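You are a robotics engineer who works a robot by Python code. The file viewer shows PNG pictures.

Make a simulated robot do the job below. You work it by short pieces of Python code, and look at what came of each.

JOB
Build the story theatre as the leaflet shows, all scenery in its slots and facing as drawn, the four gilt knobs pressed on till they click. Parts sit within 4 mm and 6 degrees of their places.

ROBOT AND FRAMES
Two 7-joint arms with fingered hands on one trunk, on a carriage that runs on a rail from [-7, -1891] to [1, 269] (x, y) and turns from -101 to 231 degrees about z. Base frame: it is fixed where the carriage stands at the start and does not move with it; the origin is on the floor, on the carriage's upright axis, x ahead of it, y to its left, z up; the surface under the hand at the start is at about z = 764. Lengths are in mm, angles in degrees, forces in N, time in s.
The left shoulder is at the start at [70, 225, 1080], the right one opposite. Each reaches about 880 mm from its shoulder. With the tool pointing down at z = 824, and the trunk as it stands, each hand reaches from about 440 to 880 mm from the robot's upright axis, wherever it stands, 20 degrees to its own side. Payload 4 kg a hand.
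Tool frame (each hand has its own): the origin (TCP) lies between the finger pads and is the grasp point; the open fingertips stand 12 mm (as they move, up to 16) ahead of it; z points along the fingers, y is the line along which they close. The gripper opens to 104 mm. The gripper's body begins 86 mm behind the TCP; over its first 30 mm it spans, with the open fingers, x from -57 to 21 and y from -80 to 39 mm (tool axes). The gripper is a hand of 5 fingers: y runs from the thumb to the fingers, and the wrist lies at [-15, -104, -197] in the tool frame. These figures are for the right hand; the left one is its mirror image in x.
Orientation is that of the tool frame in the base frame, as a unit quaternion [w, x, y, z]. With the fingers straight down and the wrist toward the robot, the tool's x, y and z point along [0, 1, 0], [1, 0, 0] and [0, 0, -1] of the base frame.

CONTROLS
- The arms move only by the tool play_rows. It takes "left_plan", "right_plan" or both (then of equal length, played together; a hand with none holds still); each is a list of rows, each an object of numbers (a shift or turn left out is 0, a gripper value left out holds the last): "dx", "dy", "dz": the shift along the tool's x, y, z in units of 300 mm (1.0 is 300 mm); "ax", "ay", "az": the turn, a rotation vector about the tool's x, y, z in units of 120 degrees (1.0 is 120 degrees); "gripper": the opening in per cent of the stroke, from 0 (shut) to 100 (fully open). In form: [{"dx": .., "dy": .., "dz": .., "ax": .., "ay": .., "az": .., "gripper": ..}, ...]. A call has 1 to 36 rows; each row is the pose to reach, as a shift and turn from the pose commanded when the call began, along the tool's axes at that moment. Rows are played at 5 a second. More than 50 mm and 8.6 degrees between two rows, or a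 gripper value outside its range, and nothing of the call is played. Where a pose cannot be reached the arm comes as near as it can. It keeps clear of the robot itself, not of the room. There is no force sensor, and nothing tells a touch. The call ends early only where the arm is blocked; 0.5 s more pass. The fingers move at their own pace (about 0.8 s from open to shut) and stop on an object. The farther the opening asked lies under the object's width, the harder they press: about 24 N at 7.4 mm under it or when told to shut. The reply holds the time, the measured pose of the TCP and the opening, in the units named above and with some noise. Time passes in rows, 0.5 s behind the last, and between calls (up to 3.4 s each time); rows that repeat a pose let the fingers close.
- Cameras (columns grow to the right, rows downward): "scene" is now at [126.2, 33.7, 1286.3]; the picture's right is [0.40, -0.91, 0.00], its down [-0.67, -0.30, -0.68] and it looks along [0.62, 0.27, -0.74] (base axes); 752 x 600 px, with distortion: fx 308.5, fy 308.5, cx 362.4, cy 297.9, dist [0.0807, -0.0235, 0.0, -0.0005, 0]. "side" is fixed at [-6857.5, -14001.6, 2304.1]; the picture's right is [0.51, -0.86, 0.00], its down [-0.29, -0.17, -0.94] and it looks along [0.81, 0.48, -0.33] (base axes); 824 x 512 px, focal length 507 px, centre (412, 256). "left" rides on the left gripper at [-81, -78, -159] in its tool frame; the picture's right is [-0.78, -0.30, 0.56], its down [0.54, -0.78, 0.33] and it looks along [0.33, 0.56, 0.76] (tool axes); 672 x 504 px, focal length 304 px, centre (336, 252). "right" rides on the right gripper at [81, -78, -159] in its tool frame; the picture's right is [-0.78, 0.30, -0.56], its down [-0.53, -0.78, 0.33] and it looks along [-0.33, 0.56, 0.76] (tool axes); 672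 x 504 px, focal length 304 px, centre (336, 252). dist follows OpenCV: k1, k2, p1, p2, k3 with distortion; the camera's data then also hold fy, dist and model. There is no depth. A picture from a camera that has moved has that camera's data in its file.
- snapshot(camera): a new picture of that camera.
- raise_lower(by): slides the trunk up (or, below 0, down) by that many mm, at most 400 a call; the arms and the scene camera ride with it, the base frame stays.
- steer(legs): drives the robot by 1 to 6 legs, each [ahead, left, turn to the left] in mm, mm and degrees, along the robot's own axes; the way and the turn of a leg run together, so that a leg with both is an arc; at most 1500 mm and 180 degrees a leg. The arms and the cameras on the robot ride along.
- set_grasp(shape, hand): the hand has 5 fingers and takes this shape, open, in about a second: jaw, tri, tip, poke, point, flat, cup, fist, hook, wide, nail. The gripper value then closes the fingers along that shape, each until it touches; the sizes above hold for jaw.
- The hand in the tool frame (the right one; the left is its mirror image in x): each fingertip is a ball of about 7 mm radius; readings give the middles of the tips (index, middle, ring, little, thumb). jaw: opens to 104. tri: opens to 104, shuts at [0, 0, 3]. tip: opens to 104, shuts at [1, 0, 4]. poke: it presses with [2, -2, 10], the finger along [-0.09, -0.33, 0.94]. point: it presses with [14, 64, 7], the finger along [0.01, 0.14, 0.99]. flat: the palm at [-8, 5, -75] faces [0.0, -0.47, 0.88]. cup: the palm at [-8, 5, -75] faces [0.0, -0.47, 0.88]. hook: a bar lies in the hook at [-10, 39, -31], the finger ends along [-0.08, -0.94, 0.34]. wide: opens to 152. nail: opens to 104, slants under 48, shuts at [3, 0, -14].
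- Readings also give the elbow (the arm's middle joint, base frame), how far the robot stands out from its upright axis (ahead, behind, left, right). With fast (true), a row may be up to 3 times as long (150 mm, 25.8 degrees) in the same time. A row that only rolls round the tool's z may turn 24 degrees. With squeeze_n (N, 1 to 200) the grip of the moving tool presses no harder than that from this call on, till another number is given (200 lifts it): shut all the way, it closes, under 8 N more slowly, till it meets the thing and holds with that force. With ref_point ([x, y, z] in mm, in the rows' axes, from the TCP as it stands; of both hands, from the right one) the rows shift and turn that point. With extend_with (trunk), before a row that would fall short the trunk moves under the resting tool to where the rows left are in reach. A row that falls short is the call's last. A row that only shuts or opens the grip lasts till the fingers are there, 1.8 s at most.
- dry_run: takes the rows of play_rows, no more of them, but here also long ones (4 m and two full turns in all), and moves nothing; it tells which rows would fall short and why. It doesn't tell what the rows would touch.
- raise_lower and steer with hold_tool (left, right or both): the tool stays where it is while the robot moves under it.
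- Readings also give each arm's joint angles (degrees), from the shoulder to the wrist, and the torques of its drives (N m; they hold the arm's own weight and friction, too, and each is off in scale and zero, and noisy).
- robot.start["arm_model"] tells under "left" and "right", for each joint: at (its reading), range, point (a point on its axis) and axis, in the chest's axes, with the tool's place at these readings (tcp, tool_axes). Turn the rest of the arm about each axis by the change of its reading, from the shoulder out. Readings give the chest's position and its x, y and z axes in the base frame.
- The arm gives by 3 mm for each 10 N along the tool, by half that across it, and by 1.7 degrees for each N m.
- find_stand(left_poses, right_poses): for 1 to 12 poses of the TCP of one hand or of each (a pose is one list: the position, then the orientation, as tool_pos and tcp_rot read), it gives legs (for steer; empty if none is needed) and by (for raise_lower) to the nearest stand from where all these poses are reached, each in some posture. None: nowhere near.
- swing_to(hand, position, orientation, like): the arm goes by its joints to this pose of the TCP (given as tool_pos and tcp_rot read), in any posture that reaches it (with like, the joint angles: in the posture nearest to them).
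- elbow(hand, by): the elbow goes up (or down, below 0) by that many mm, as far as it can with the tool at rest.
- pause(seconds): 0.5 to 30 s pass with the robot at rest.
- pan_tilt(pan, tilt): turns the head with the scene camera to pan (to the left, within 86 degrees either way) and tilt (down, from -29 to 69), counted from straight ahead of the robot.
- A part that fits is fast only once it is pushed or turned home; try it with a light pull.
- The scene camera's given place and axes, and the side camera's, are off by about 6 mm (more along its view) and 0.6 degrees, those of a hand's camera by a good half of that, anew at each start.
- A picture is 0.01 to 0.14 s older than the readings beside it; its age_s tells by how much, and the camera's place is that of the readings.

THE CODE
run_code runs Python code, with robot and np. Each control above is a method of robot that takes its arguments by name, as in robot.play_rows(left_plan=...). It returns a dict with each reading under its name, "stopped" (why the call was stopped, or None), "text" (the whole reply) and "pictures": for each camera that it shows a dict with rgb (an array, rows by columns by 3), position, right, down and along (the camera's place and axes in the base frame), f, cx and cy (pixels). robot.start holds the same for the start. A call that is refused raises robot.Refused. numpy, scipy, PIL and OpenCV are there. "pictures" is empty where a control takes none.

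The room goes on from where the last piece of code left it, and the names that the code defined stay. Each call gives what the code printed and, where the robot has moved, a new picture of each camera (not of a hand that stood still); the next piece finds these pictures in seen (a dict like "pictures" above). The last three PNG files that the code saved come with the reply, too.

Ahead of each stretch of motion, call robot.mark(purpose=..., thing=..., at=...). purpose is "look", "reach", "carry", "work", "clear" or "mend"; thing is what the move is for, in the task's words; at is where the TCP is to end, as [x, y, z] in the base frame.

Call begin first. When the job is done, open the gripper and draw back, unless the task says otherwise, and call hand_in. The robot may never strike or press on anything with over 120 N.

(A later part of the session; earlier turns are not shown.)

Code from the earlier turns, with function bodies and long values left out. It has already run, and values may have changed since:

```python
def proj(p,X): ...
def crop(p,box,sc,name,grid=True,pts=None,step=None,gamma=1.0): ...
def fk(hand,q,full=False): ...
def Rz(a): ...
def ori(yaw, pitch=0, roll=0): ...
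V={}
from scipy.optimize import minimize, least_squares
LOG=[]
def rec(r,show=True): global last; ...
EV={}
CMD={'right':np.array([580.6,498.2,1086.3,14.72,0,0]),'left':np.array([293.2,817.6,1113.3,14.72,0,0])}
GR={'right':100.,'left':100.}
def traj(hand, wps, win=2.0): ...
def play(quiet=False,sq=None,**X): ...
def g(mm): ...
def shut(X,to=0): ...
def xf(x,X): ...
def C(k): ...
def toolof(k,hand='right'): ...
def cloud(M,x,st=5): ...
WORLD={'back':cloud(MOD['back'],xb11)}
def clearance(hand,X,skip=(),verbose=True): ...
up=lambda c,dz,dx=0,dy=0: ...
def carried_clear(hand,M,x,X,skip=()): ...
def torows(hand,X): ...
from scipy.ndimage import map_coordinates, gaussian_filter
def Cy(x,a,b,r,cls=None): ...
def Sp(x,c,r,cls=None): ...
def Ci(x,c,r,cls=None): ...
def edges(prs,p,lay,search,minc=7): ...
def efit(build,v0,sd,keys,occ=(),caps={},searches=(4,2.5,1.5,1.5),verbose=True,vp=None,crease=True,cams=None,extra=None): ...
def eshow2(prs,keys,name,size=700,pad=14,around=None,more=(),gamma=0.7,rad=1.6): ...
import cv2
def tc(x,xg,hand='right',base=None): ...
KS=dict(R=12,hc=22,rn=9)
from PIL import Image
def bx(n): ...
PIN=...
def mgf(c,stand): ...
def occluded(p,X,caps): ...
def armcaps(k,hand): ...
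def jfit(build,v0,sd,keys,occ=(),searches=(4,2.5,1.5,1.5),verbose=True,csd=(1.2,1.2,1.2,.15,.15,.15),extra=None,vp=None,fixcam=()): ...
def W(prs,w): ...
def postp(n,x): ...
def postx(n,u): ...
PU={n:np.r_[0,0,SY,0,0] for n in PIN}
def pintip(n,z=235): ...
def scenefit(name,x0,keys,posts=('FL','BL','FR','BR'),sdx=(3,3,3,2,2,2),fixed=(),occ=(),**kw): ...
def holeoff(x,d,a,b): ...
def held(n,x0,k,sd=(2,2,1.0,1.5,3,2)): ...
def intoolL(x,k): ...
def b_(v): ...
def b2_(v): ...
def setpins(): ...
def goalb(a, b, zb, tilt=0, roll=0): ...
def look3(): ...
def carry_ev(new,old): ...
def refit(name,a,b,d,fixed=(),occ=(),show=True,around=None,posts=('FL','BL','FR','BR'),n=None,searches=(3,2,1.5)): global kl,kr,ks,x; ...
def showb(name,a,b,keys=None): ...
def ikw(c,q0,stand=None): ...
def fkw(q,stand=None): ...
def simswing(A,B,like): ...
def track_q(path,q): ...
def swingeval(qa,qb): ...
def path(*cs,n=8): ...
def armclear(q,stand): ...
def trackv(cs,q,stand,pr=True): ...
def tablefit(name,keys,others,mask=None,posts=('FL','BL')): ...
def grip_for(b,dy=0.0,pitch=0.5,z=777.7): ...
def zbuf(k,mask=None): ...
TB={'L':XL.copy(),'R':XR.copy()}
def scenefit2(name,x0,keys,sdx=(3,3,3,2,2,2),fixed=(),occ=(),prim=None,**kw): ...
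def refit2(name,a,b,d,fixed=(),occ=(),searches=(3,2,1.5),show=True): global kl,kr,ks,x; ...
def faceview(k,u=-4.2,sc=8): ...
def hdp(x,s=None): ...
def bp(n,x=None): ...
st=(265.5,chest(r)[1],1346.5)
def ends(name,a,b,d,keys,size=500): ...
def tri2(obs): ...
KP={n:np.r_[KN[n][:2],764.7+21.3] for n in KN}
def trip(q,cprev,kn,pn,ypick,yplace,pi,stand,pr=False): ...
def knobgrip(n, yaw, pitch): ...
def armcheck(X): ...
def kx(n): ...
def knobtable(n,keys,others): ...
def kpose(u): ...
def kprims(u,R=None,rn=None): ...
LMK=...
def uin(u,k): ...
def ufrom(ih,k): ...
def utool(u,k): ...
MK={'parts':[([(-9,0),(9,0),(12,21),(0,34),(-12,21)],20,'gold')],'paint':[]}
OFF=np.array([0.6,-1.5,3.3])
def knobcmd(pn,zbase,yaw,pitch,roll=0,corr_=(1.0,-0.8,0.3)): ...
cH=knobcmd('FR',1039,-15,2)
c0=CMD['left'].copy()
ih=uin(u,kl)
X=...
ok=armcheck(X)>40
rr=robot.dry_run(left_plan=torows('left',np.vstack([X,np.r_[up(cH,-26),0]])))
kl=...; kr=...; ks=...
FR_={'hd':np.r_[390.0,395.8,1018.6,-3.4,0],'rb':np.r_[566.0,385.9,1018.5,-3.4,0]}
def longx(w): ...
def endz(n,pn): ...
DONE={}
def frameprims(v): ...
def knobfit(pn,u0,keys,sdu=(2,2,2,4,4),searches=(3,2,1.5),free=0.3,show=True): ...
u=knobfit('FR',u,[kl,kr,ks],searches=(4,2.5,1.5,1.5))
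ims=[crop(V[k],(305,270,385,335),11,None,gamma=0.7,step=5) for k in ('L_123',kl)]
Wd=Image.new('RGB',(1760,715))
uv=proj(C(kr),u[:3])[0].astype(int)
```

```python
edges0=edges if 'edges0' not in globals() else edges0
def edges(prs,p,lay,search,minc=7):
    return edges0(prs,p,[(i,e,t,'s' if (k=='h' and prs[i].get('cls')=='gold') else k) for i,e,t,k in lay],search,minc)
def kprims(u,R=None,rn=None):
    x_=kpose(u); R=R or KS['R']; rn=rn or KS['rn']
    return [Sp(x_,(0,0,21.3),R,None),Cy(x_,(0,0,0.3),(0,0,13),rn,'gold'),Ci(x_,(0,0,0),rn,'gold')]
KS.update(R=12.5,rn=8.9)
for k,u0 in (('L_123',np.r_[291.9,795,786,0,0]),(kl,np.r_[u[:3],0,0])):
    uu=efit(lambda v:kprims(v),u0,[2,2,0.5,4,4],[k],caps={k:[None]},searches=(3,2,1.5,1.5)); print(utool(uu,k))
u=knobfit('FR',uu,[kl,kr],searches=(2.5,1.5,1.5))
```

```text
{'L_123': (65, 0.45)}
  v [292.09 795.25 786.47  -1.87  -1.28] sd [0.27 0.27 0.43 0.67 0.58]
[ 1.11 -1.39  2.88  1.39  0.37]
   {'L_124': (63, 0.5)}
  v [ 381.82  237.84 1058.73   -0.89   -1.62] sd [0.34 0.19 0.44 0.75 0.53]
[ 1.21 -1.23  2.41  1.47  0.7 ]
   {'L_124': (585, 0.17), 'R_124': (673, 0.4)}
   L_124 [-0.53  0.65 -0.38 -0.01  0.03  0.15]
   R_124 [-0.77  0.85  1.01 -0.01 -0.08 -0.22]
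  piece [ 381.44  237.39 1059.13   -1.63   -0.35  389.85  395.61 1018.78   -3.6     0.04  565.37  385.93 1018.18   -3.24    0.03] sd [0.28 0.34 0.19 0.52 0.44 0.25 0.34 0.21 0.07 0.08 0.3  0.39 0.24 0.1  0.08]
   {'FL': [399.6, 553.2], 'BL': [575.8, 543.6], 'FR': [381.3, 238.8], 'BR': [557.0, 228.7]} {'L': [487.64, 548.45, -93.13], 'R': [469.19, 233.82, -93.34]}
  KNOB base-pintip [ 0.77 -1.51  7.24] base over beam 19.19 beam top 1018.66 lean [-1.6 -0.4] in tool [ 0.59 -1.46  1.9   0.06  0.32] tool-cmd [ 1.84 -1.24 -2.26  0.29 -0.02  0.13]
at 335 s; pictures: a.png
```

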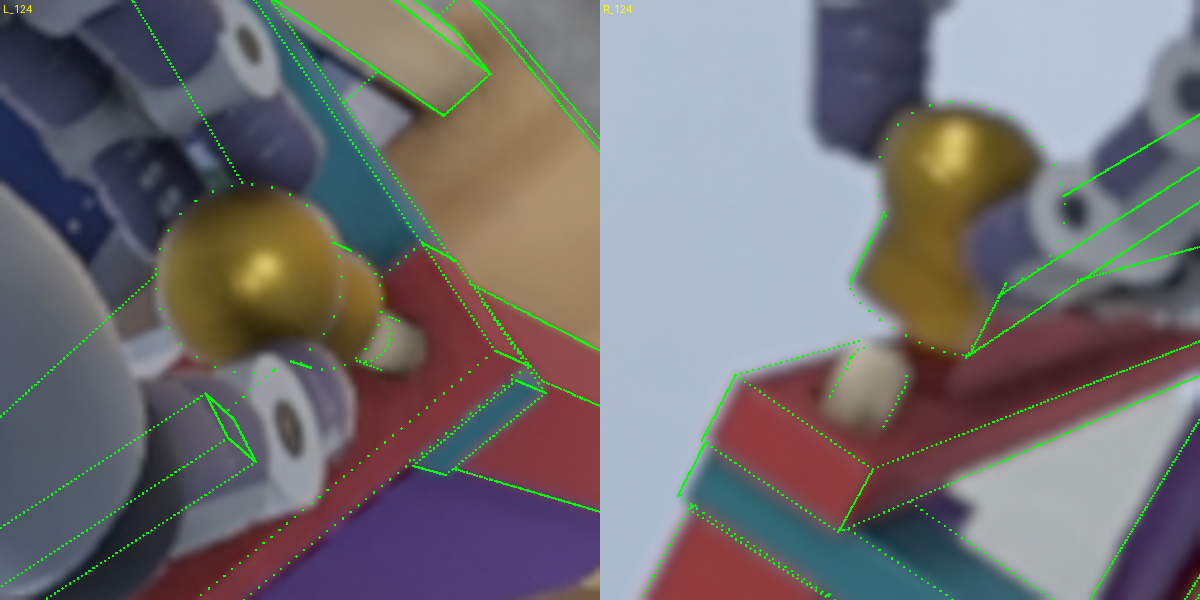

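```python
def kgoal(pn,zb,dxy=(0,0),lean=(0,0)): return np.r_[pintip(pn,236)[:2]+np.array(dxy),zb,0,lean[0],lean[1]]
def kmove(u,xg): 
    c=tc(kpose(u),xg,'left'); return c
c1=kmove(u,kgoal('FR',1033,(-0.2,0),(-0.3,-0.2))); c2=up(c1,-8); print(c1-CMD['left'])
X=traj('left',[(c1,None,3),(c2,None,3)],win=1.2)
r=play(left=X)
def relook(pn,keys=2,**kw):
    global kl,ks,kr,u
    old=(kl,ks,kr); ih=uin(u,kl); kl,ks,kr=look3(); carry_ev((kl,ks,kr),old)
    u=knobfit(pn,ufrom(ih,kl),[kl,kr,ks][:keys],**kw)
relook('FR')
```

```text
[-0.38  1.44 -4.82  0.01 -1.32 -0.19]
left t 337.0 cmd [ 380.43  239.14 1050.53  -14.99    0.68   -0.19] 
  meas-cmd [ 0.87 -0.04 -0.53  0.29  0.14  0.14] open 17.8 q [44.1, -0.6, -77.0, 116.6, 15.4, -98.7, 54.8] 
  tq [10.67, -4.86, 4.2, 4.71, -0.8, 0.36, 0.14] chest z 1347.4 elbow [220.8, 561.5, 1107.0] 
  tips [[-8.6, 15.5, 4.1], [8.9, 15.1, 4.0], [24.5, -5.1, -66.0], [36.8, -4.9, -70.2], [0.2, -18.2, 3.3]]
   {'L_125': (568, 0.16), 'R_125': (649, 0.36)}
   L_125 [ 0.94  0.95 -1.21  0.03 -0.04  0.18]
   R_125 [-1.03  0.77  1.11 -0.02 -0.08 -0.26]
  piece [ 380.51  238.66 1046.83   -1.44    0.62  389.83  395.74 1018.95   -3.63    0.06  565.52  386.18 1018.12   -3.35    0.04] sd [0.27 0.33 0.18 0.47 0.43 0.26 0.33 0.22 0.07 0.08 0.3  0.41 0.24 0.11 0.08]
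   {'FL': [399.9, 553.1], 'BL': [575.9, 543.6], 'FR': [381.1, 239.1], 'BR': [556.8, 228.5]} {'L': [487.81, 548.44, -93.1], 'R': [469.06, 233.98, -93.42]}
  KNOB base-pintip [-0.02 -0.19 -5.06] base over beam 6.76 beam top 1018.78 lean [-1.4  0.6] in tool [ 0.13 -1.71  2.06 -0.98 -0.4 ] tool-cmd [ 1.68 -1.03 -1.61  0.25  0.15  0.18]
at 337 s; pictures: scene, left, side, a.png
```

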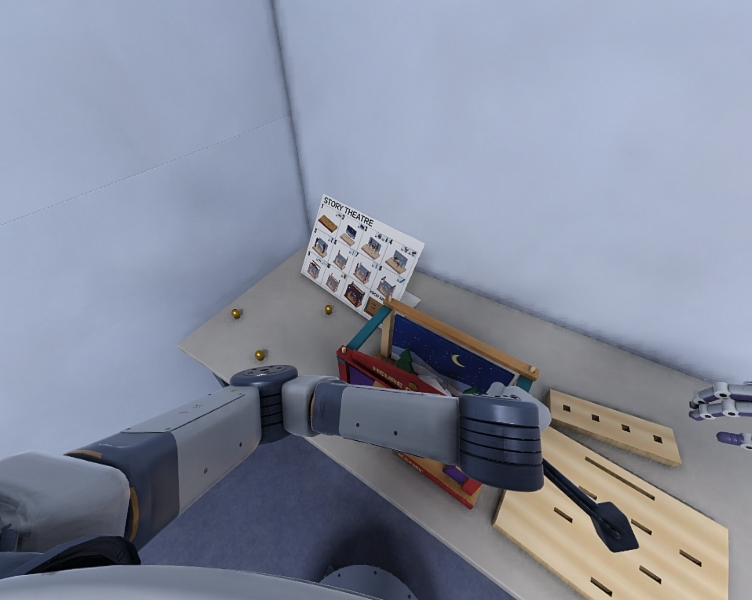

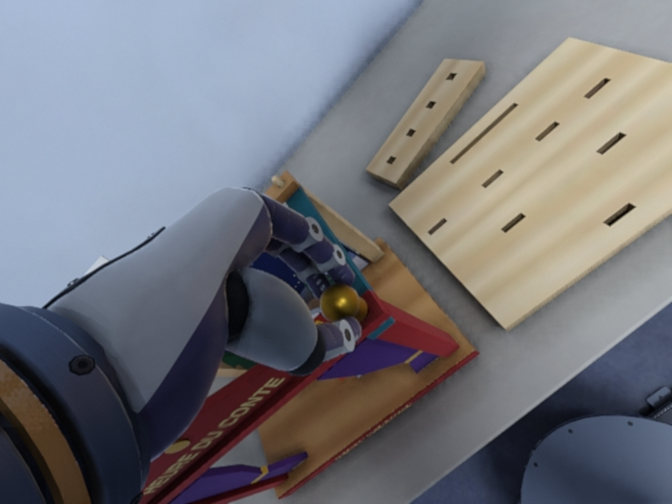

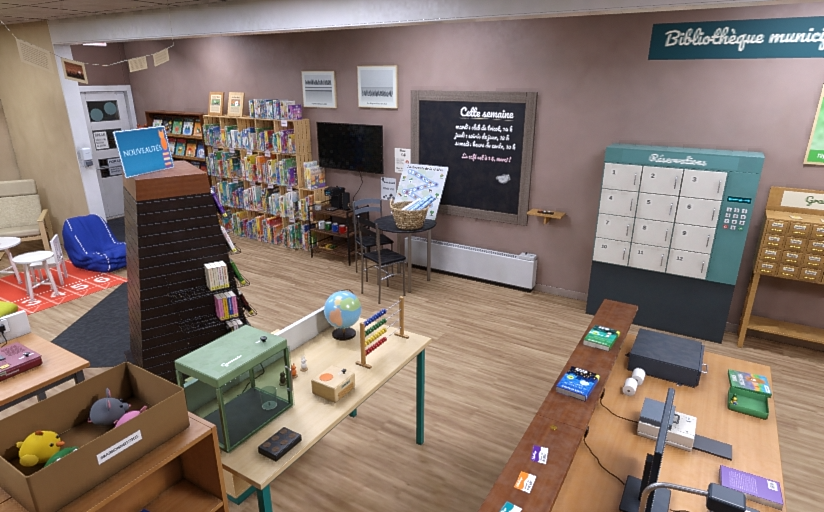

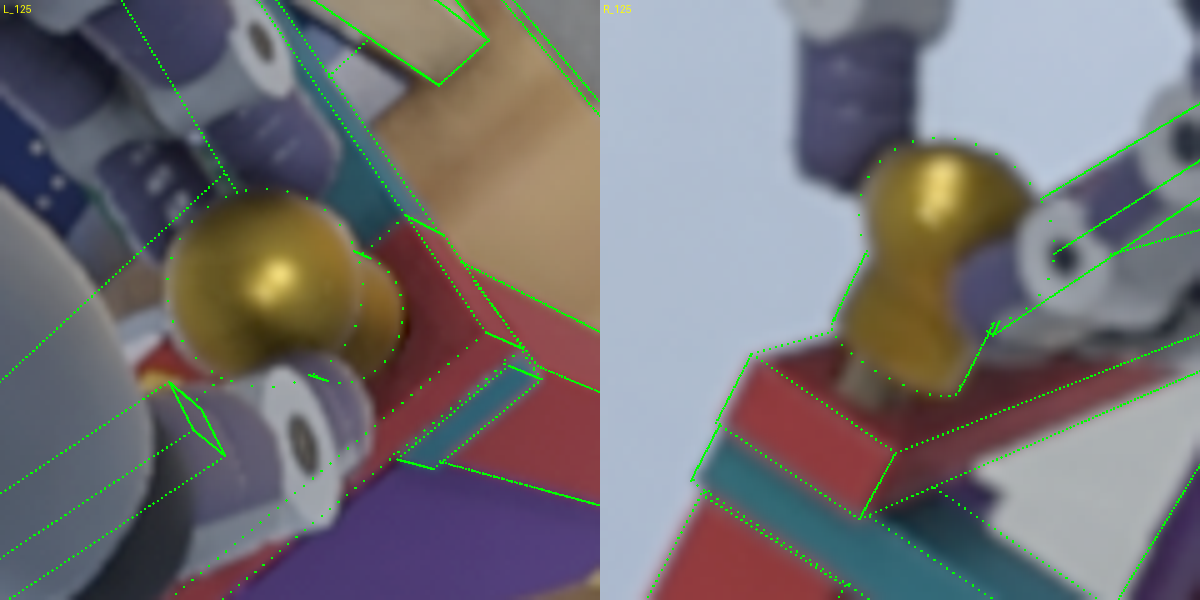

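```python
robot.mark(purpose='work',thing='gilt knob',at=[float(v) for v in up(CMD['left'],-7)[:3]])
c=up(CMD['left'],-10.3)
X=traj('left',[(c,None,3)],win=1.2)
r=play(left=X)
relook('FR',searches=(5,3,1.5,1.5),sdu=(2,2,4,4,4))
```

```text
left t 338.2 cmd [ 380.43  239.14 1040.23  -14.99    0.68   -0.19] 
  meas-cmd [-0.23 -1.04  2.57  0.29  0.31  0.16] open 18.1 q [43.5, -0.2, -77.7, 116.2, 14.5, -97.5, 54.9] 
  tq [9.7, -4.01, 3.29, 3.97, -0.32, -0.07, 0.08] chest z 1347.4 elbow [214.5, 566.7, 1104.8] 
  tips [[-8.6, 15.5, 4.1], [8.9, 15.1, 4.0], [24.5, -5.1, -66.0], [36.8, -4.9, -70.2], [0.2, -18.2, 3.3]]
   {'L_126': (532, 0.21), 'R_126': (652, 0.4)}
   L_126 [ 0.35 -0.01  0.4   0.06 -0.    0.11]
   R_126 [-0.84  0.96  1.09 -0.02 -0.08 -0.24]
  piece [ 380.2   238.74 1039.95   -1.56    0.18  389.47  395.89 1018.88   -3.57    0.08  565.33  386.28 1018.06   -3.28    0.04] sd [0.28 0.33 0.2  0.73 0.5  0.28 0.33 0.23 0.08 0.08 0.31 0.42 0.24 0.11 0.08]
   {'FL': [399.7, 553.1], 'BL': [575.9, 543.5], 'FR': [380.9, 239.3], 'BR': [556.4, 228.6]} {'L': [487.73, 548.36, -93.16], 'R': [468.75, 234.03, -93.47]}
  KNOB base-pintip [ -0.13  -0.53 -11.95] base over beam -0.01 beam top 1018.66 lean [-1.6  0.2] in tool [ 0.45 -1.63  1.16 -0.55 -0.38] tool-cmd [ 1.21 -1.24  0.9   0.32  0.41  0.22]
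at 338 s; pictures: scene, left, side, a.png
```

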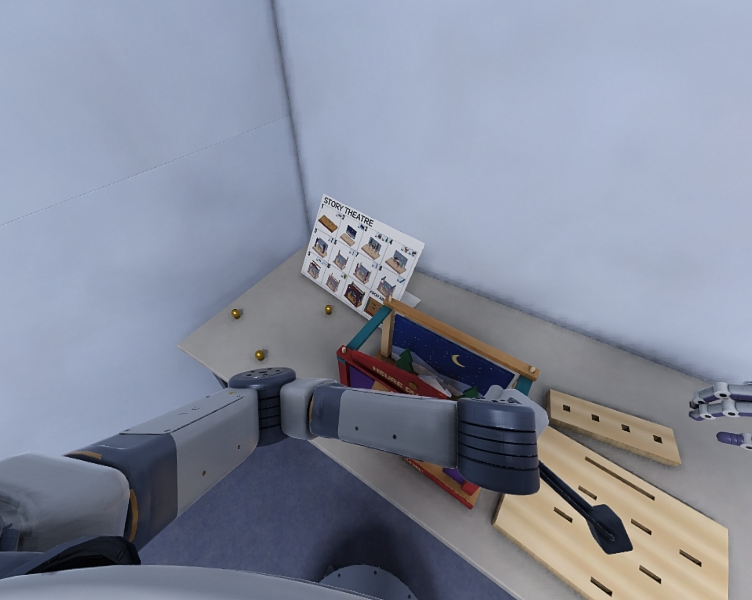

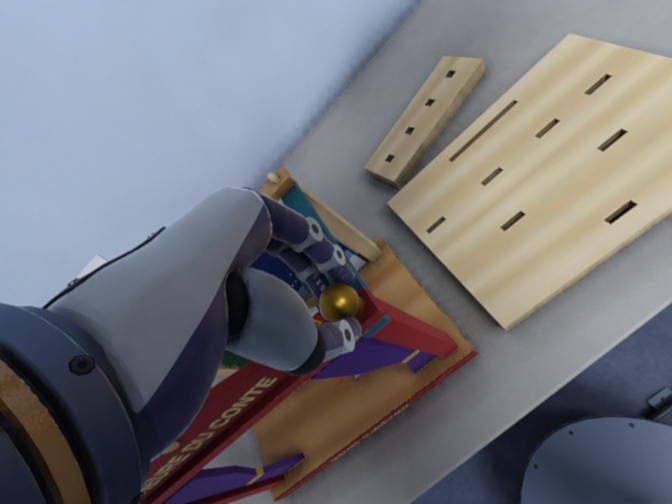

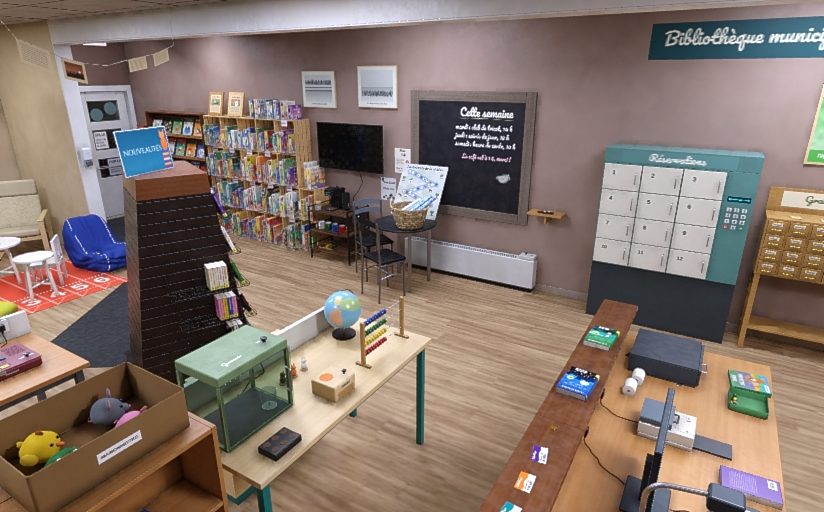

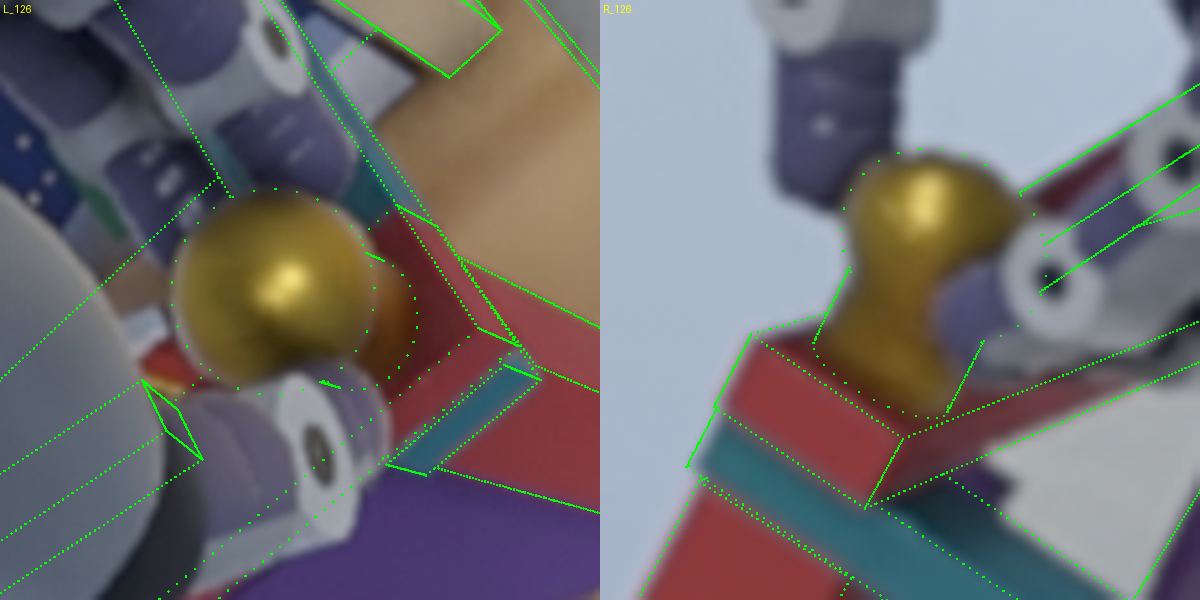

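```python
c=up(CMD['left'],-4.5)
X=np.vstack([np.r_[CMD['left'],0],traj('left',[(c,None,2.5)],win=1.0)])
r=play(left=X,sq=18)
relook('FR',searches=(5,3,1.5,1.5),sdu=(2,2,4,4,4))
```

```text
left t 339.2 cmd [ 380.43  239.14 1035.73  -14.99    0.68   -0.19] 
  meas-cmd [ 0.77 -1.14  3.97  0.45  0.72  0.13] open 17.4 q [43.3, 0.0, -77.8, 116.1, 14.2, -97.0, 54.9] 
  tq [8.03, -2.41, 1.77, 1.59, 0.3, -0.68, -0.08] chest z 1346.0 elbow [214.8, 566.1, 1102.6] 
  tips [[-7.7, 14.5, 3.5], [8.9, 15.1, 4.0], [24.9, -3.9, -66.4], [36.8, -4.9, -70.2], [0.4, -16.4, 3.3]]
   {'L_127': (528, 0.19), 'R_127': (647, 0.39)}
   L_127 [-0.8   0.61  0.17 -0.01 -0.02  0.14]
   R_127 [-0.19  1.59  1.84  0.1  -0.04 -0.24]
  piece [ 380.8   237.82 1039.65   -1.27    2.44  389.81  395.7  1018.88   -3.49    0.1   565.46  386.07 1018.06   -3.19    0.03] sd [0.27 0.32 0.2  0.54 0.46 0.28 0.33 0.23 0.08 0.08 0.31 0.38 0.24 0.11 0.08]
   {'FL': [399.7, 553.2], 'BL': [575.9, 543.4], 'FR': [381.3, 239.1], 'BR': [556.8, 228.5]} {'L': [487.74, 548.34, -93.19], 'R': [469.19, 233.9, -93.4]}
  KNOB base-pintip [ -0.03  -0.38 -12.23] base over beam -0.24 beam top 1018.61 lean [-1.3  2.4] in tool [ 0.13 -1.14  0.88 -2.8   0.7 ] tool-cmd [ 1.43 -1.73  4.82  0.28  0.64  0.08]
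at 339 s; pictures: scene, side, a.png
```

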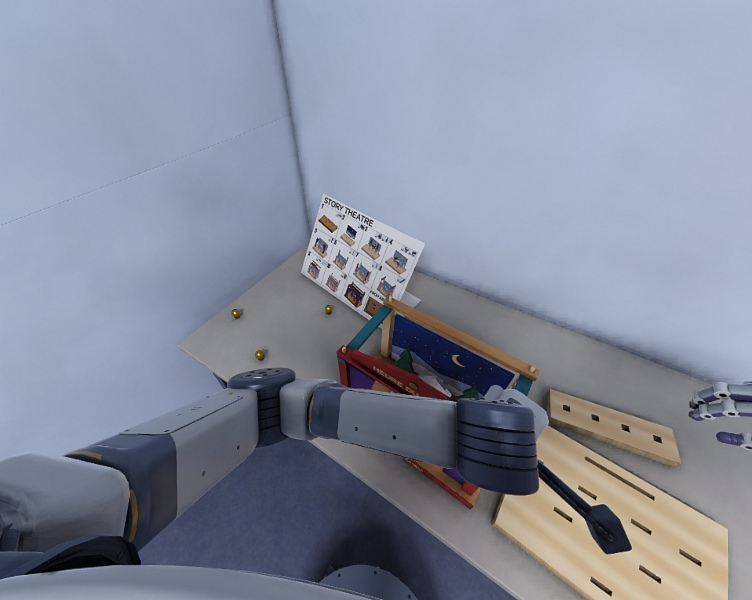

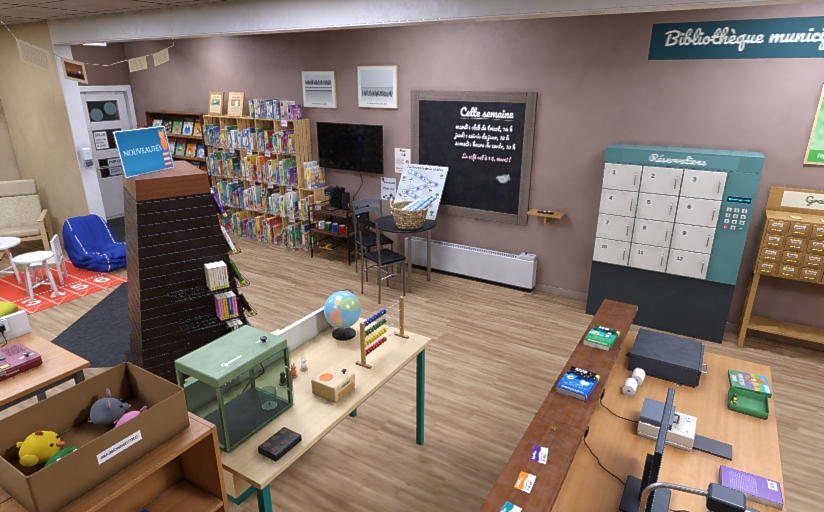

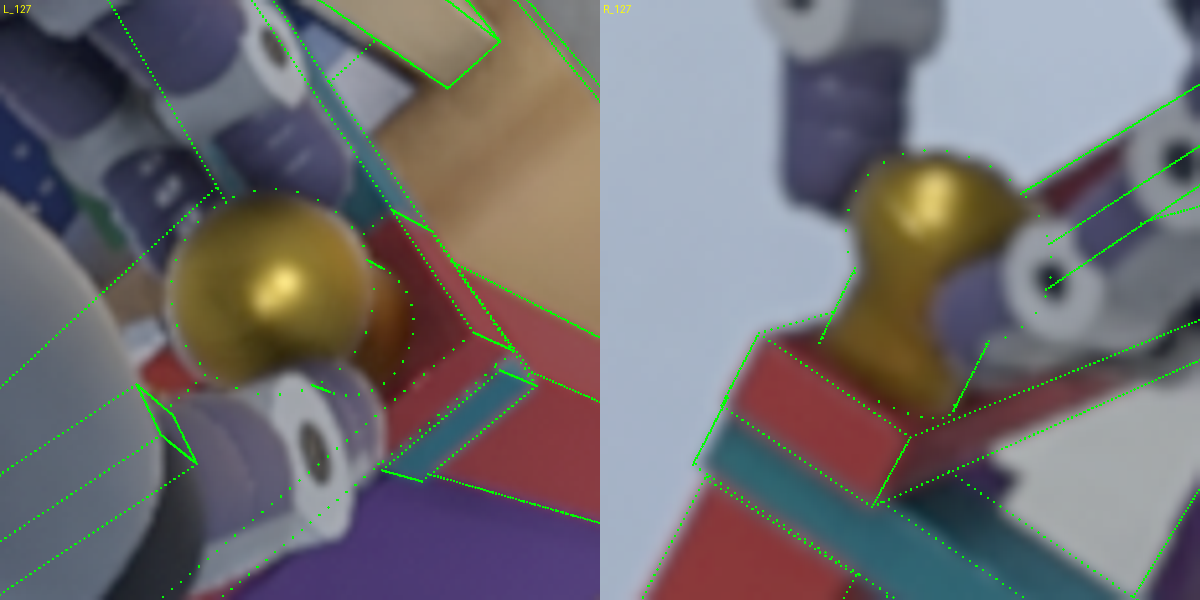

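```python
def force(l1,l0):
    q=np.array(l1['left_joint angles']); p,R,pts,ax=fk('left',q,True); J=np.cross(ax,p-pts)/1000
    d=np.array(l1['left_joint torques'])-np.array(l0['left_joint torques']); F=np.linalg.lstsq(J,d,rcond=None)[0]
    return np.round(Rz(st[1])@F,1)
print('force by the hand',force(LOG[-2],LOG[-3]),force(LOG[-1],LOG[-3])); l0=LOG[-3]
c=CMD['left'].copy(); c[2]=1046.0
X=traj('left',[(c,None,4)],win=1.0)
r=play(left=X); print(force(last,l0))
relook('FR',searches=(5,3,1.5,1.5),sdu=(2,2,4,4,4),free=2.0)
```

```text
force by the hand [-0.8  0.4 -2.9] [  0.7  -0.5 -10.3]
left t 340.3 cmd [ 380.43  239.14 1046.    -14.99    0.68   -0.19] 
  meas-cmd [ 0.37  0.36 -1.4   0.29  0.14  0.14] open 16.5 q [43.6, -0.3, -77.3, 116.5, 14.9, -98.0, 54.7] 
  tq [11.42, -5.86, 4.85, 5.48, -0.71, 0.27, 0.1] chest z 1347.9 elbow [218.8, 563.1, 1104.8] 
  tips [[-7.7, 14.5, 3.5], [8.9, 15.1, 4.0], [24.9, -3.9, -66.4], [36.8, -4.9, -70.2], [0.4, -16.4, 3.3]]
[-0.8  0.2  3.1]
   {'L_128': (542, 0.2), 'R_128': (614, 0.42)}
   L_128 [-1.4   1.23 -1.45  0.1  -0.17  0.06]
   R_128 [-1.63  0.67 -2.    0.16 -0.22 -0.11]
  piece [ 380.19  239.06 1040.79   -1.4     2.35  389.11  396.76 1020.66   -3.3     0.34  565.02  386.16 1017.6    -3.26   -0.07] sd [0.28 0.33 0.2  0.62 0.55 0.41 0.34 0.83 0.14 0.3  0.42 0.42 0.8  0.14 0.28]
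   {'FL': [399.2, 552.9], 'BL': [575.3, 543.3], 'FR': [381.0, 240.4], 'BR': [556.5, 228.5]} {'L': [487.28, 548.16, -93.14], 'R': [469.05, 234.57, -93.99]}
  KNOB base-pintip [ -0.25  -0.51 -11.08] base over beam -0.21 beam top 1019.73 lean [-1.4  2.4] in tool [ 0.4  -1.02  2.4  -2.52  0.26] tool-cmd [ 0.61 -0.73 -2.78  0.26  0.34  0.3 ]
at 340 s; pictures: scene, left, side, a.png
```

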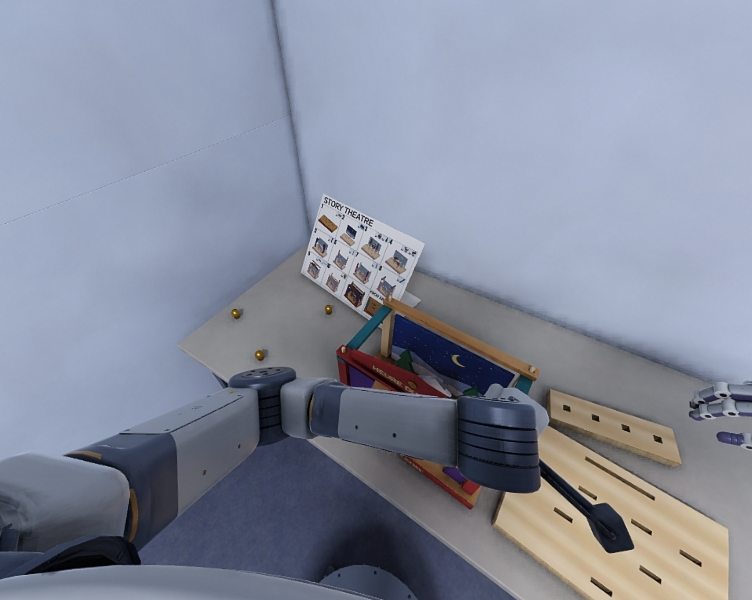

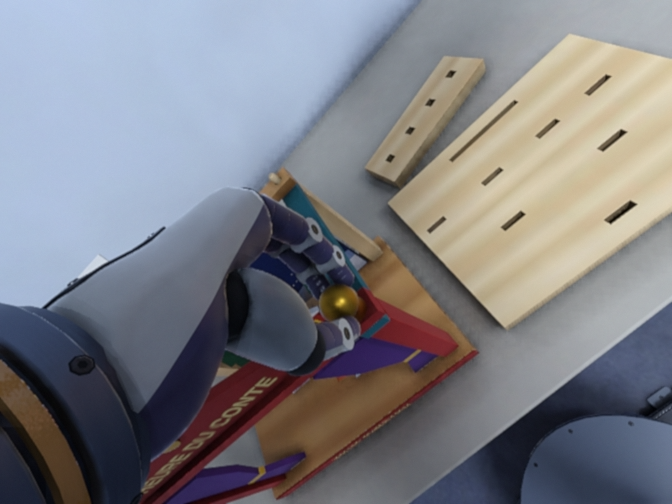

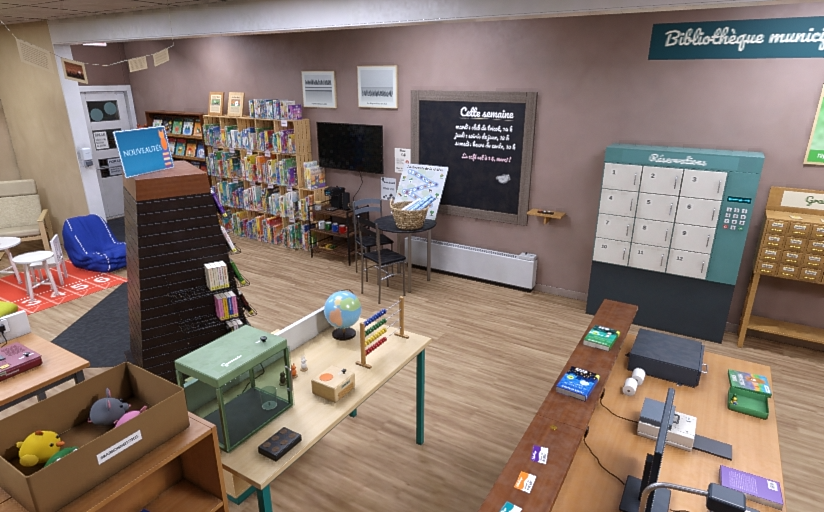

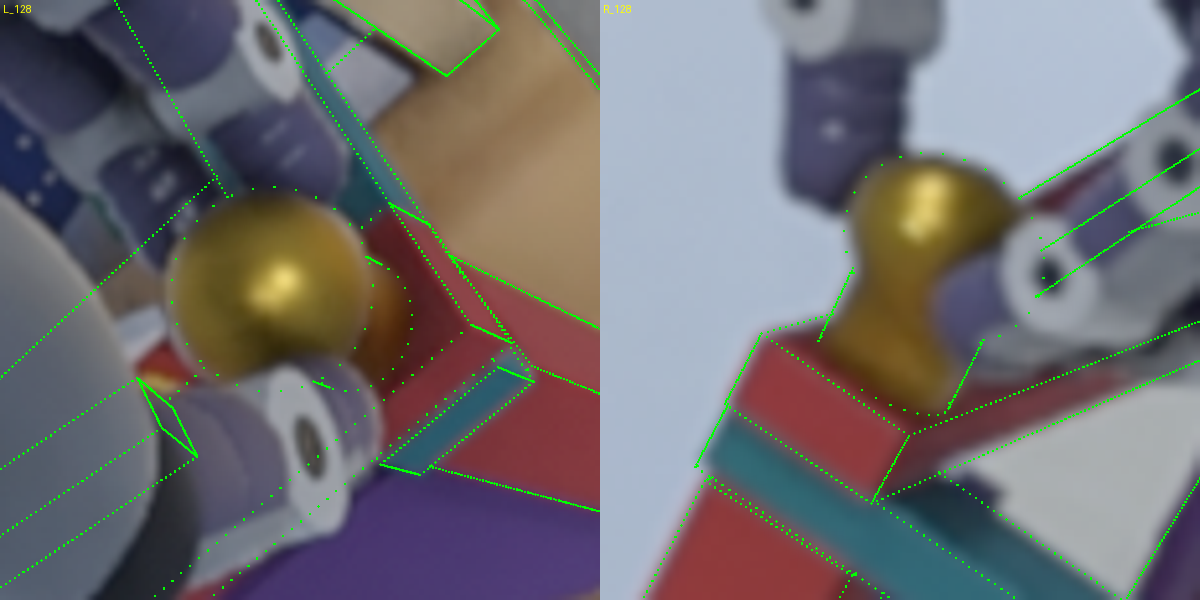

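```python
def shiftof(k0,k1,P,h=9):
    uv=proj(C(k0),np.array(P,float))[0]; x0,y0=np.round(uv).astype(int)
    a=cv2.cvtColor(V[k0]['rgb'],cv2.COLOR_RGB2LAB).astype(np.float32); b=cv2.cvtColor(V[k1]['rgb'],cv2.COLOR_RGB2LAB).astype(np.float32)
    yy,xx=np.mgrid[y0-h:y0+h+1,x0-h:x0+h+1]
    def f_(d): return np.concatenate([(map_coordinates(b[...,c],[yy+d[1],xx+d[0]],order=1)*d[2]-a[yy,xx,c]).ravel() if c==0 else (map_coordinates(b[...,c],[yy+d[1],xx+d[0]],order=1)-a[yy,xx,c]).ravel() for c in range(3)])
    best=min((least_squares(f_,[dx,dy,1],diff_step=None,x_scale=[1,1,.1]) for dx,dy in((.3,.3),(1.3,-2.3),(-1.3,2.3))),key=lambda s:s.cost)
    dz=proj(C(k0),np.array(P,float)+[0,0,1])[0]-uv
    return np.round(best.x[:2],2),round(float(best.x[:2]@dz/(dz@dz)),2)
for nm,P in (('header corner',[369,227,1012]),('ball',[381,238,1044]),('post foot',[381,227,797]),('stage corner',[358,218,790]),('BR corner',[556,216,1012])):
    print(nm,shiftof('R_126',kr,P))
ims=[crop(V[k],(130,100,220,190),7,None,gamma=0.7) for k in ('R_126',kr)]; Wd=Image.new('RGB',(1260,630)); [Wd.paste(im,(630*i,0)) for i,im in enumerate(ims)]; Wd.save('a.png')
```

```text
header corner (array([ 1.39, -2.18]), 3.09)
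ball (array([ 1.29, -2.28]), 3.06)
post foot (array([ 0.85, -0.86]), 2.09)
stage corner (array([0.11, 0.23]), -0.28)
BR corner (array([0.44, 0.09]), 0.3)
at 340 s; pictures: a.png
```

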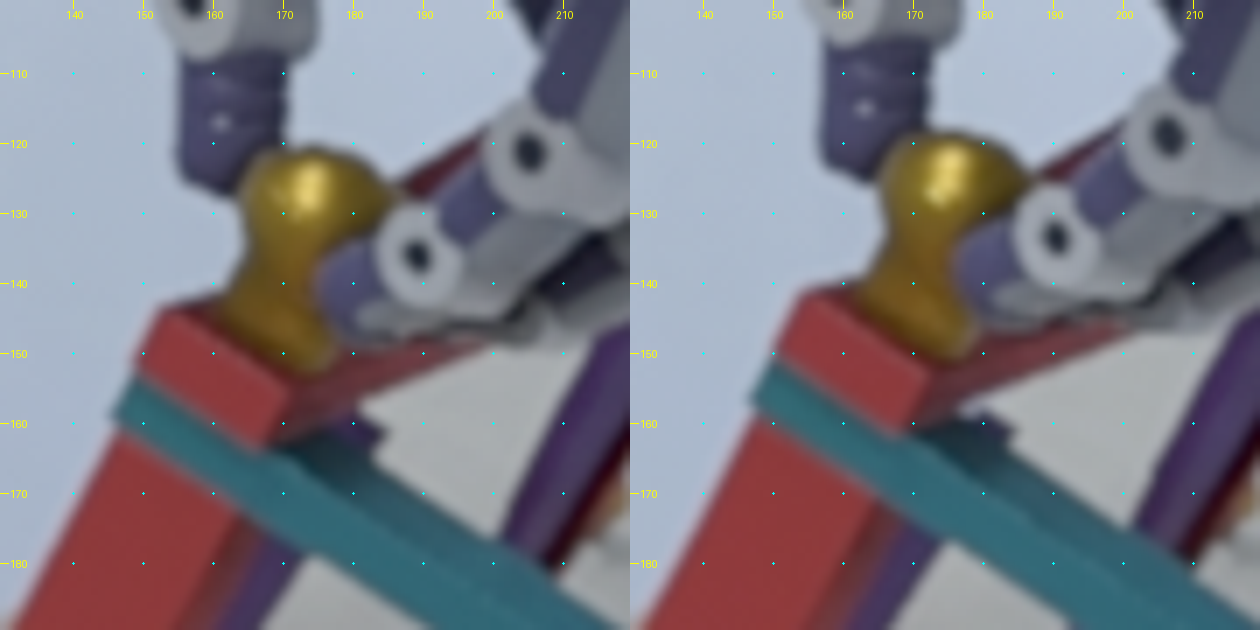

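```python
DONE['FR']=np.r_[381.0,238.5,1039.9,0,0]; WORLD['kFR']=cloud(MK,kpose(DONE['FR']),4)
def reset_frame():
    FR_['hd']=np.r_[390.0,395.8,1018.6,-3.4,0]; FR_['rb']=np.r_[565.7,385.9,1018.3,-3.3,0]
    for n in PU: PU[n]=np.r_[PU[n][:3],0,0]
    TB['L']=np.r_[487.3,548.4,1006.55,-93.2,0,0]; TB['R']=np.r_[468.9,233.6,1006.55,-93.4,0,0]
reset_frame()
GK=knobgrip('k2',8,2); cK=GK-np.r_[1.1,-0.7,0.4,0,0,0]
c0=CMD['left'].copy(); cd=c0.copy(); cd[2]=1040.3
def chain(*segs):
    # segs: lists of waypoints or ('grip',value); each begins where the last ended
    c_,g_=CMD['left'].copy(),GR['left']; out=[]
    for s in segs:
        if s[0]=='grip': out.append(np.array([np.r_[CMD['left'] if len(s)<3 else s[2],s[1]]]))
        else: out.append(traj('left',s[0],win=s[1]))
        CMD['left']=out[-1][-1][:6].copy(); GR['left']=out[-1][-1][6]
    CMD['left'],GR['left']=c_,g_; return np.vstack(out)
X=chain(([(cd,None,4)],0.6),('grip',g(34),up(cd,1.5)),([(up(cd,42,4,4),None,24),(np.r_[440,310,1086,-15,2,0],None,42),(np.r_[455,450,1086,-10,2,0],None,44),(np.r_[440,630,1075,-2,2,0],None,44),(np.r_[395,810,960,6,2,0],None,44),(up(cK,70,2,-4),None,42),(up(cK,28),None,24)],2.2))
print(np.round(X,1)); clearance('left',X[4:]); ok=armcheck(X)>40
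rr=robot.dry_run(left_plan=torows('left',X)); print(rr['text'])
if 'every row' in rr['text'] and ok:
    robot.mark(purpose='reach',thing='gilt knob',at=[float(v) for v in GK[:3]])
    r=play(left=X)
    kl,ks,kr=look3()
    t=knobtable('k2',[kl,ks],['k4','k3']); GK=knobgrip('k2',t[3],t[4]); print(GK-t)
```

```text
[[ 380.4  239.1 1044.5  -15.     0.7   -0.2    0. ]
 [ 380.4  239.1 1041.8  -15.     0.7   -0.2    0. ]
 [ 380.4  239.1 1040.3  -15.     0.7   -0.2    0. ]
 [ 380.4  239.1 1041.8  -15.     0.7   -0.2   32.7]
 [ 381.   239.7 1047.3  -15.     0.7   -0.2   32.7]
 [ 383.   241.9 1062.4  -15.     0.7   -0.2   32.7]
 [ 393.8  254.5 1077.7  -15.     0.9   -0.2   32.7]
 [ 414.6  279.8 1084.3  -15.     1.4   -0.1   32.7]
 [ 434.3  315.  1085.5  -14.5    1.8   -0.    32.7]
 [ 444.7  355.  1086.   -13.4    2.    -0.    32.7]
 [ 449.4  398.  1086.   -11.9    2.     0.    32.7]
 [ 452.4  441.  1085.5  -10.2    2.     0.    32.7]
 [ 451.9  484.1 1083.8   -8.5    2.     0.    32.7]
 [ 448.6  527.1 1081.3   -6.6    2.     0.    32.7]
 [ 445.   570.2 1078.7   -4.7    2.     0.    32.7]
 [ 440.7  612.3 1073.4   -2.8    2.     0.    32.7]
 [ 434.2  651.3 1059.7   -1.1    2.     0.    32.7]
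 [ 425.6  687.5 1038.3    0.6    2.     0.    32.7]
 [ 416.7  723.2 1015.4    2.1    2.     0.    32.7]
 [ 407.8  758.9  992.6    3.7    2.     0.    32.7]
 [ 399.4  792.3  968.1    5.2    2.     0.    32.7]
 [ 393.1  817.4  937.2    6.4    2.     0.    32.7]
 [ 388.8  834.7  900.4    7.2    2.     0.    32.7]
 [ 385.5  847.   866.     7.7    2.     0.    32.7]
 [ 383.5  853.7  838.2    8.     2.     0.    32.7]
 [ 382.7  855.3  822.4    8.     2.     0.    32.7]
 [ 382.4  855.9  816.8    8.     2.     0.    32.7]]
clearance (mm,row,part): {'pFR': (14.7, 0, 4), 'bR': (28.0, 0, 0), 'hd': (16.4, 0, 4), 'kFR': (2.6, 0, 0)}
arm clearance 108 margin 14 [ 23.  51. -44.  70.  66. -28.  -8.]
every row is in reach
left fingertips at the last pose, as now bent (base frame): [[396.0, 850.0, 814.0], [395.0, 867.0, 814.0], [371.0, 879.0, 883.0], [368.0, 891.0, 887.0], [364.0, 854.0, 814.0]]
left t 346.1 cmd [382.44 855.86 816.84   8.     2.     0.  ] 
  meas-cmd [-2.74 -0.86 -0.04  0.18 -0.11  0.27] open 35.4 q [23.7, 52.0, -45.1, 70.0, 64.8, -27.2, -6.9] 
  tq [10.57, 10.77, 5.51, 3.38, -0.06, 0.63, 0.05] chest z 1347.4 elbow [-11.0, 778.0, 1150.4] 
  tips [[-8.7, 23.6, 4.0], [10.2, 25.4, 4.3], [24.5, -7.1, -55.5], [37.6, -8.8, -62.2], [0.1, -25.7, 3.3]]
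   {'L_129': (72, 0.37), 'S_129': (183, 0.13)}
   L_129 [ 0.28  0.05  1.61  0.05 -0.02  0.06]
   S_129 [ 0.36 -0.51  0.2  -0.01 -0.   -0.  ]
k2 [382.02 854.71] was [382.37 855.  ] tool [382.72 855.06 818.97   8.24   1.88   0.15] tool-cmd [ 0.27 -0.81  2.13  0.24 -0.12  0.15]
[  0.48  -0.18 -29.73   0.     0.    -0.15]
at 346 s; pictures: scene, left, side, a.png
```

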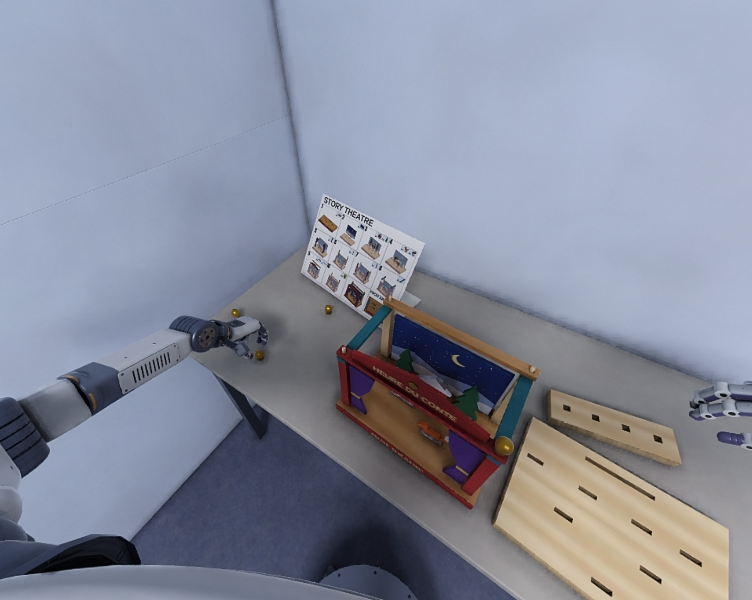

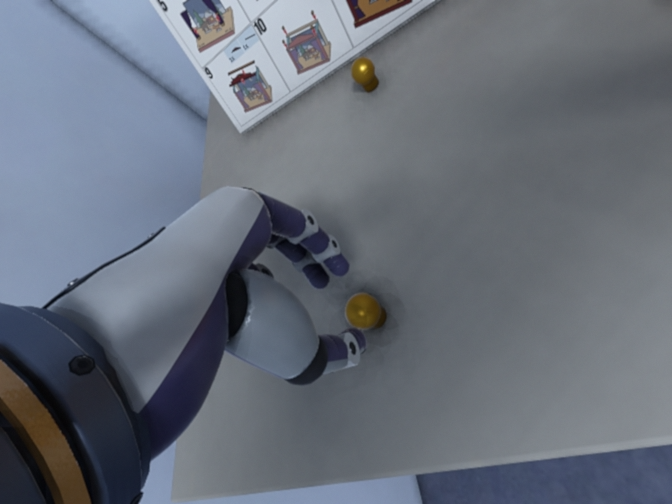

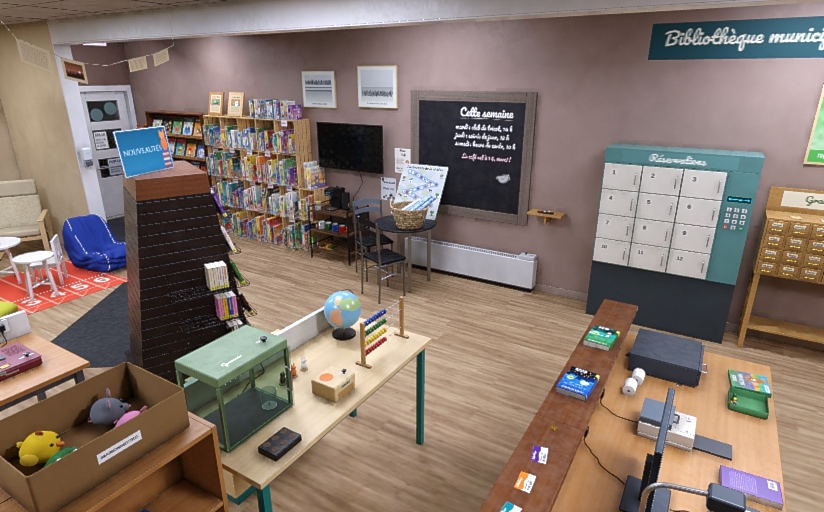

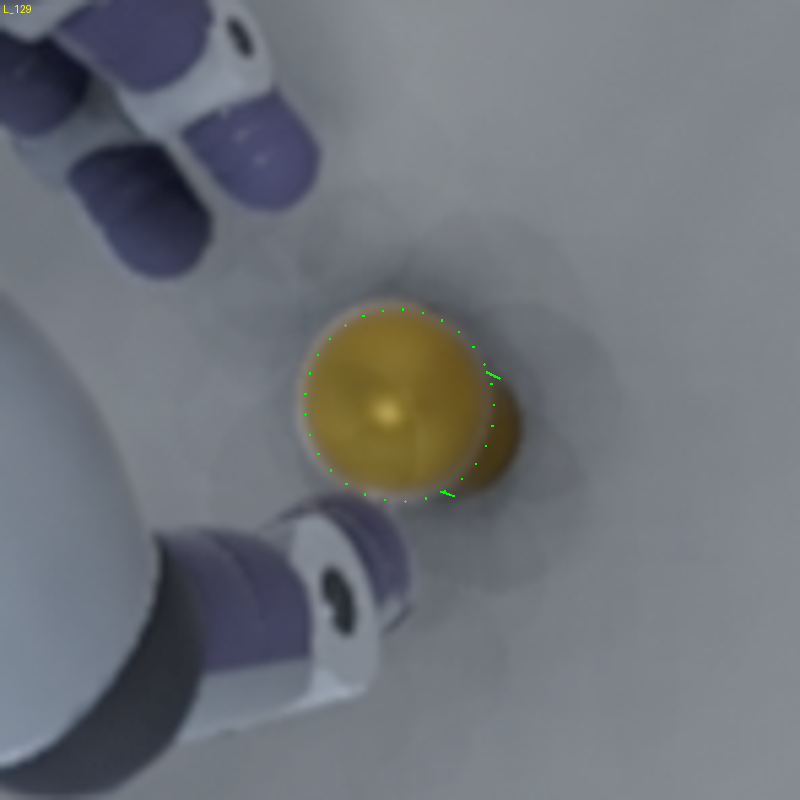

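```python
c=CMD['left'].copy(); c[:3]+=[0.9,0.3,-28.2]
X=shut(traj('left',[(c,None,11)],win=1.5))
r=play(left=X,sq=7)
old=kl; kl,ks,kr=look3(); zbuf(kl,LMK); EV[kl]=EV[old].copy(); EV[kl][2]=0.6
u=efit(lambda v:kprims(v),np.r_[KP['k2'],0,0],[2,2,0.4,4,4],[kl],caps={kl:[None]},searches=(4,2.5,1.5,1.5)); print(utool(u,kl))
eshow2(kprims(u),[kl],'a.png',size=700,around=[u[:3]+[20,20,20],u[:3]-[20,20,20]],pad=10,rad=1.6)
```

```text
left t 348.9 cmd [383.34 856.16 788.64   8.     2.     0.  ] 
  meas-cmd [-0.54  0.04  0.36  0.18 -0.11  0.27] open 17.5 q [23.9, 48.7, -45.9, 64.0, 68.4, -24.5, -12.8] 
  tq [11.11, 10.52, 5.61, 3.82, -0.07, 0.49, 0.08] chest z 1347.4 elbow [2.2, 770.0, 1136.4] 
  tips [[-9.3, 14.4, 2.8], [8.6, 14.7, 3.6], [24.9, -6.5, -59.1], [36.2, -8.2, -65.9], [-1.2, -19.1, 3.3]]
   {'L_130': (63, 0.43)}
  v [380.65 854.39 785.76   0.92   3.79] sd [0.2  0.22 0.35 0.73 0.51]
[-0.9  -2.23  2.33 -3.67  2.24]
at 349 s; pictures: scene, left, side, a.png
```

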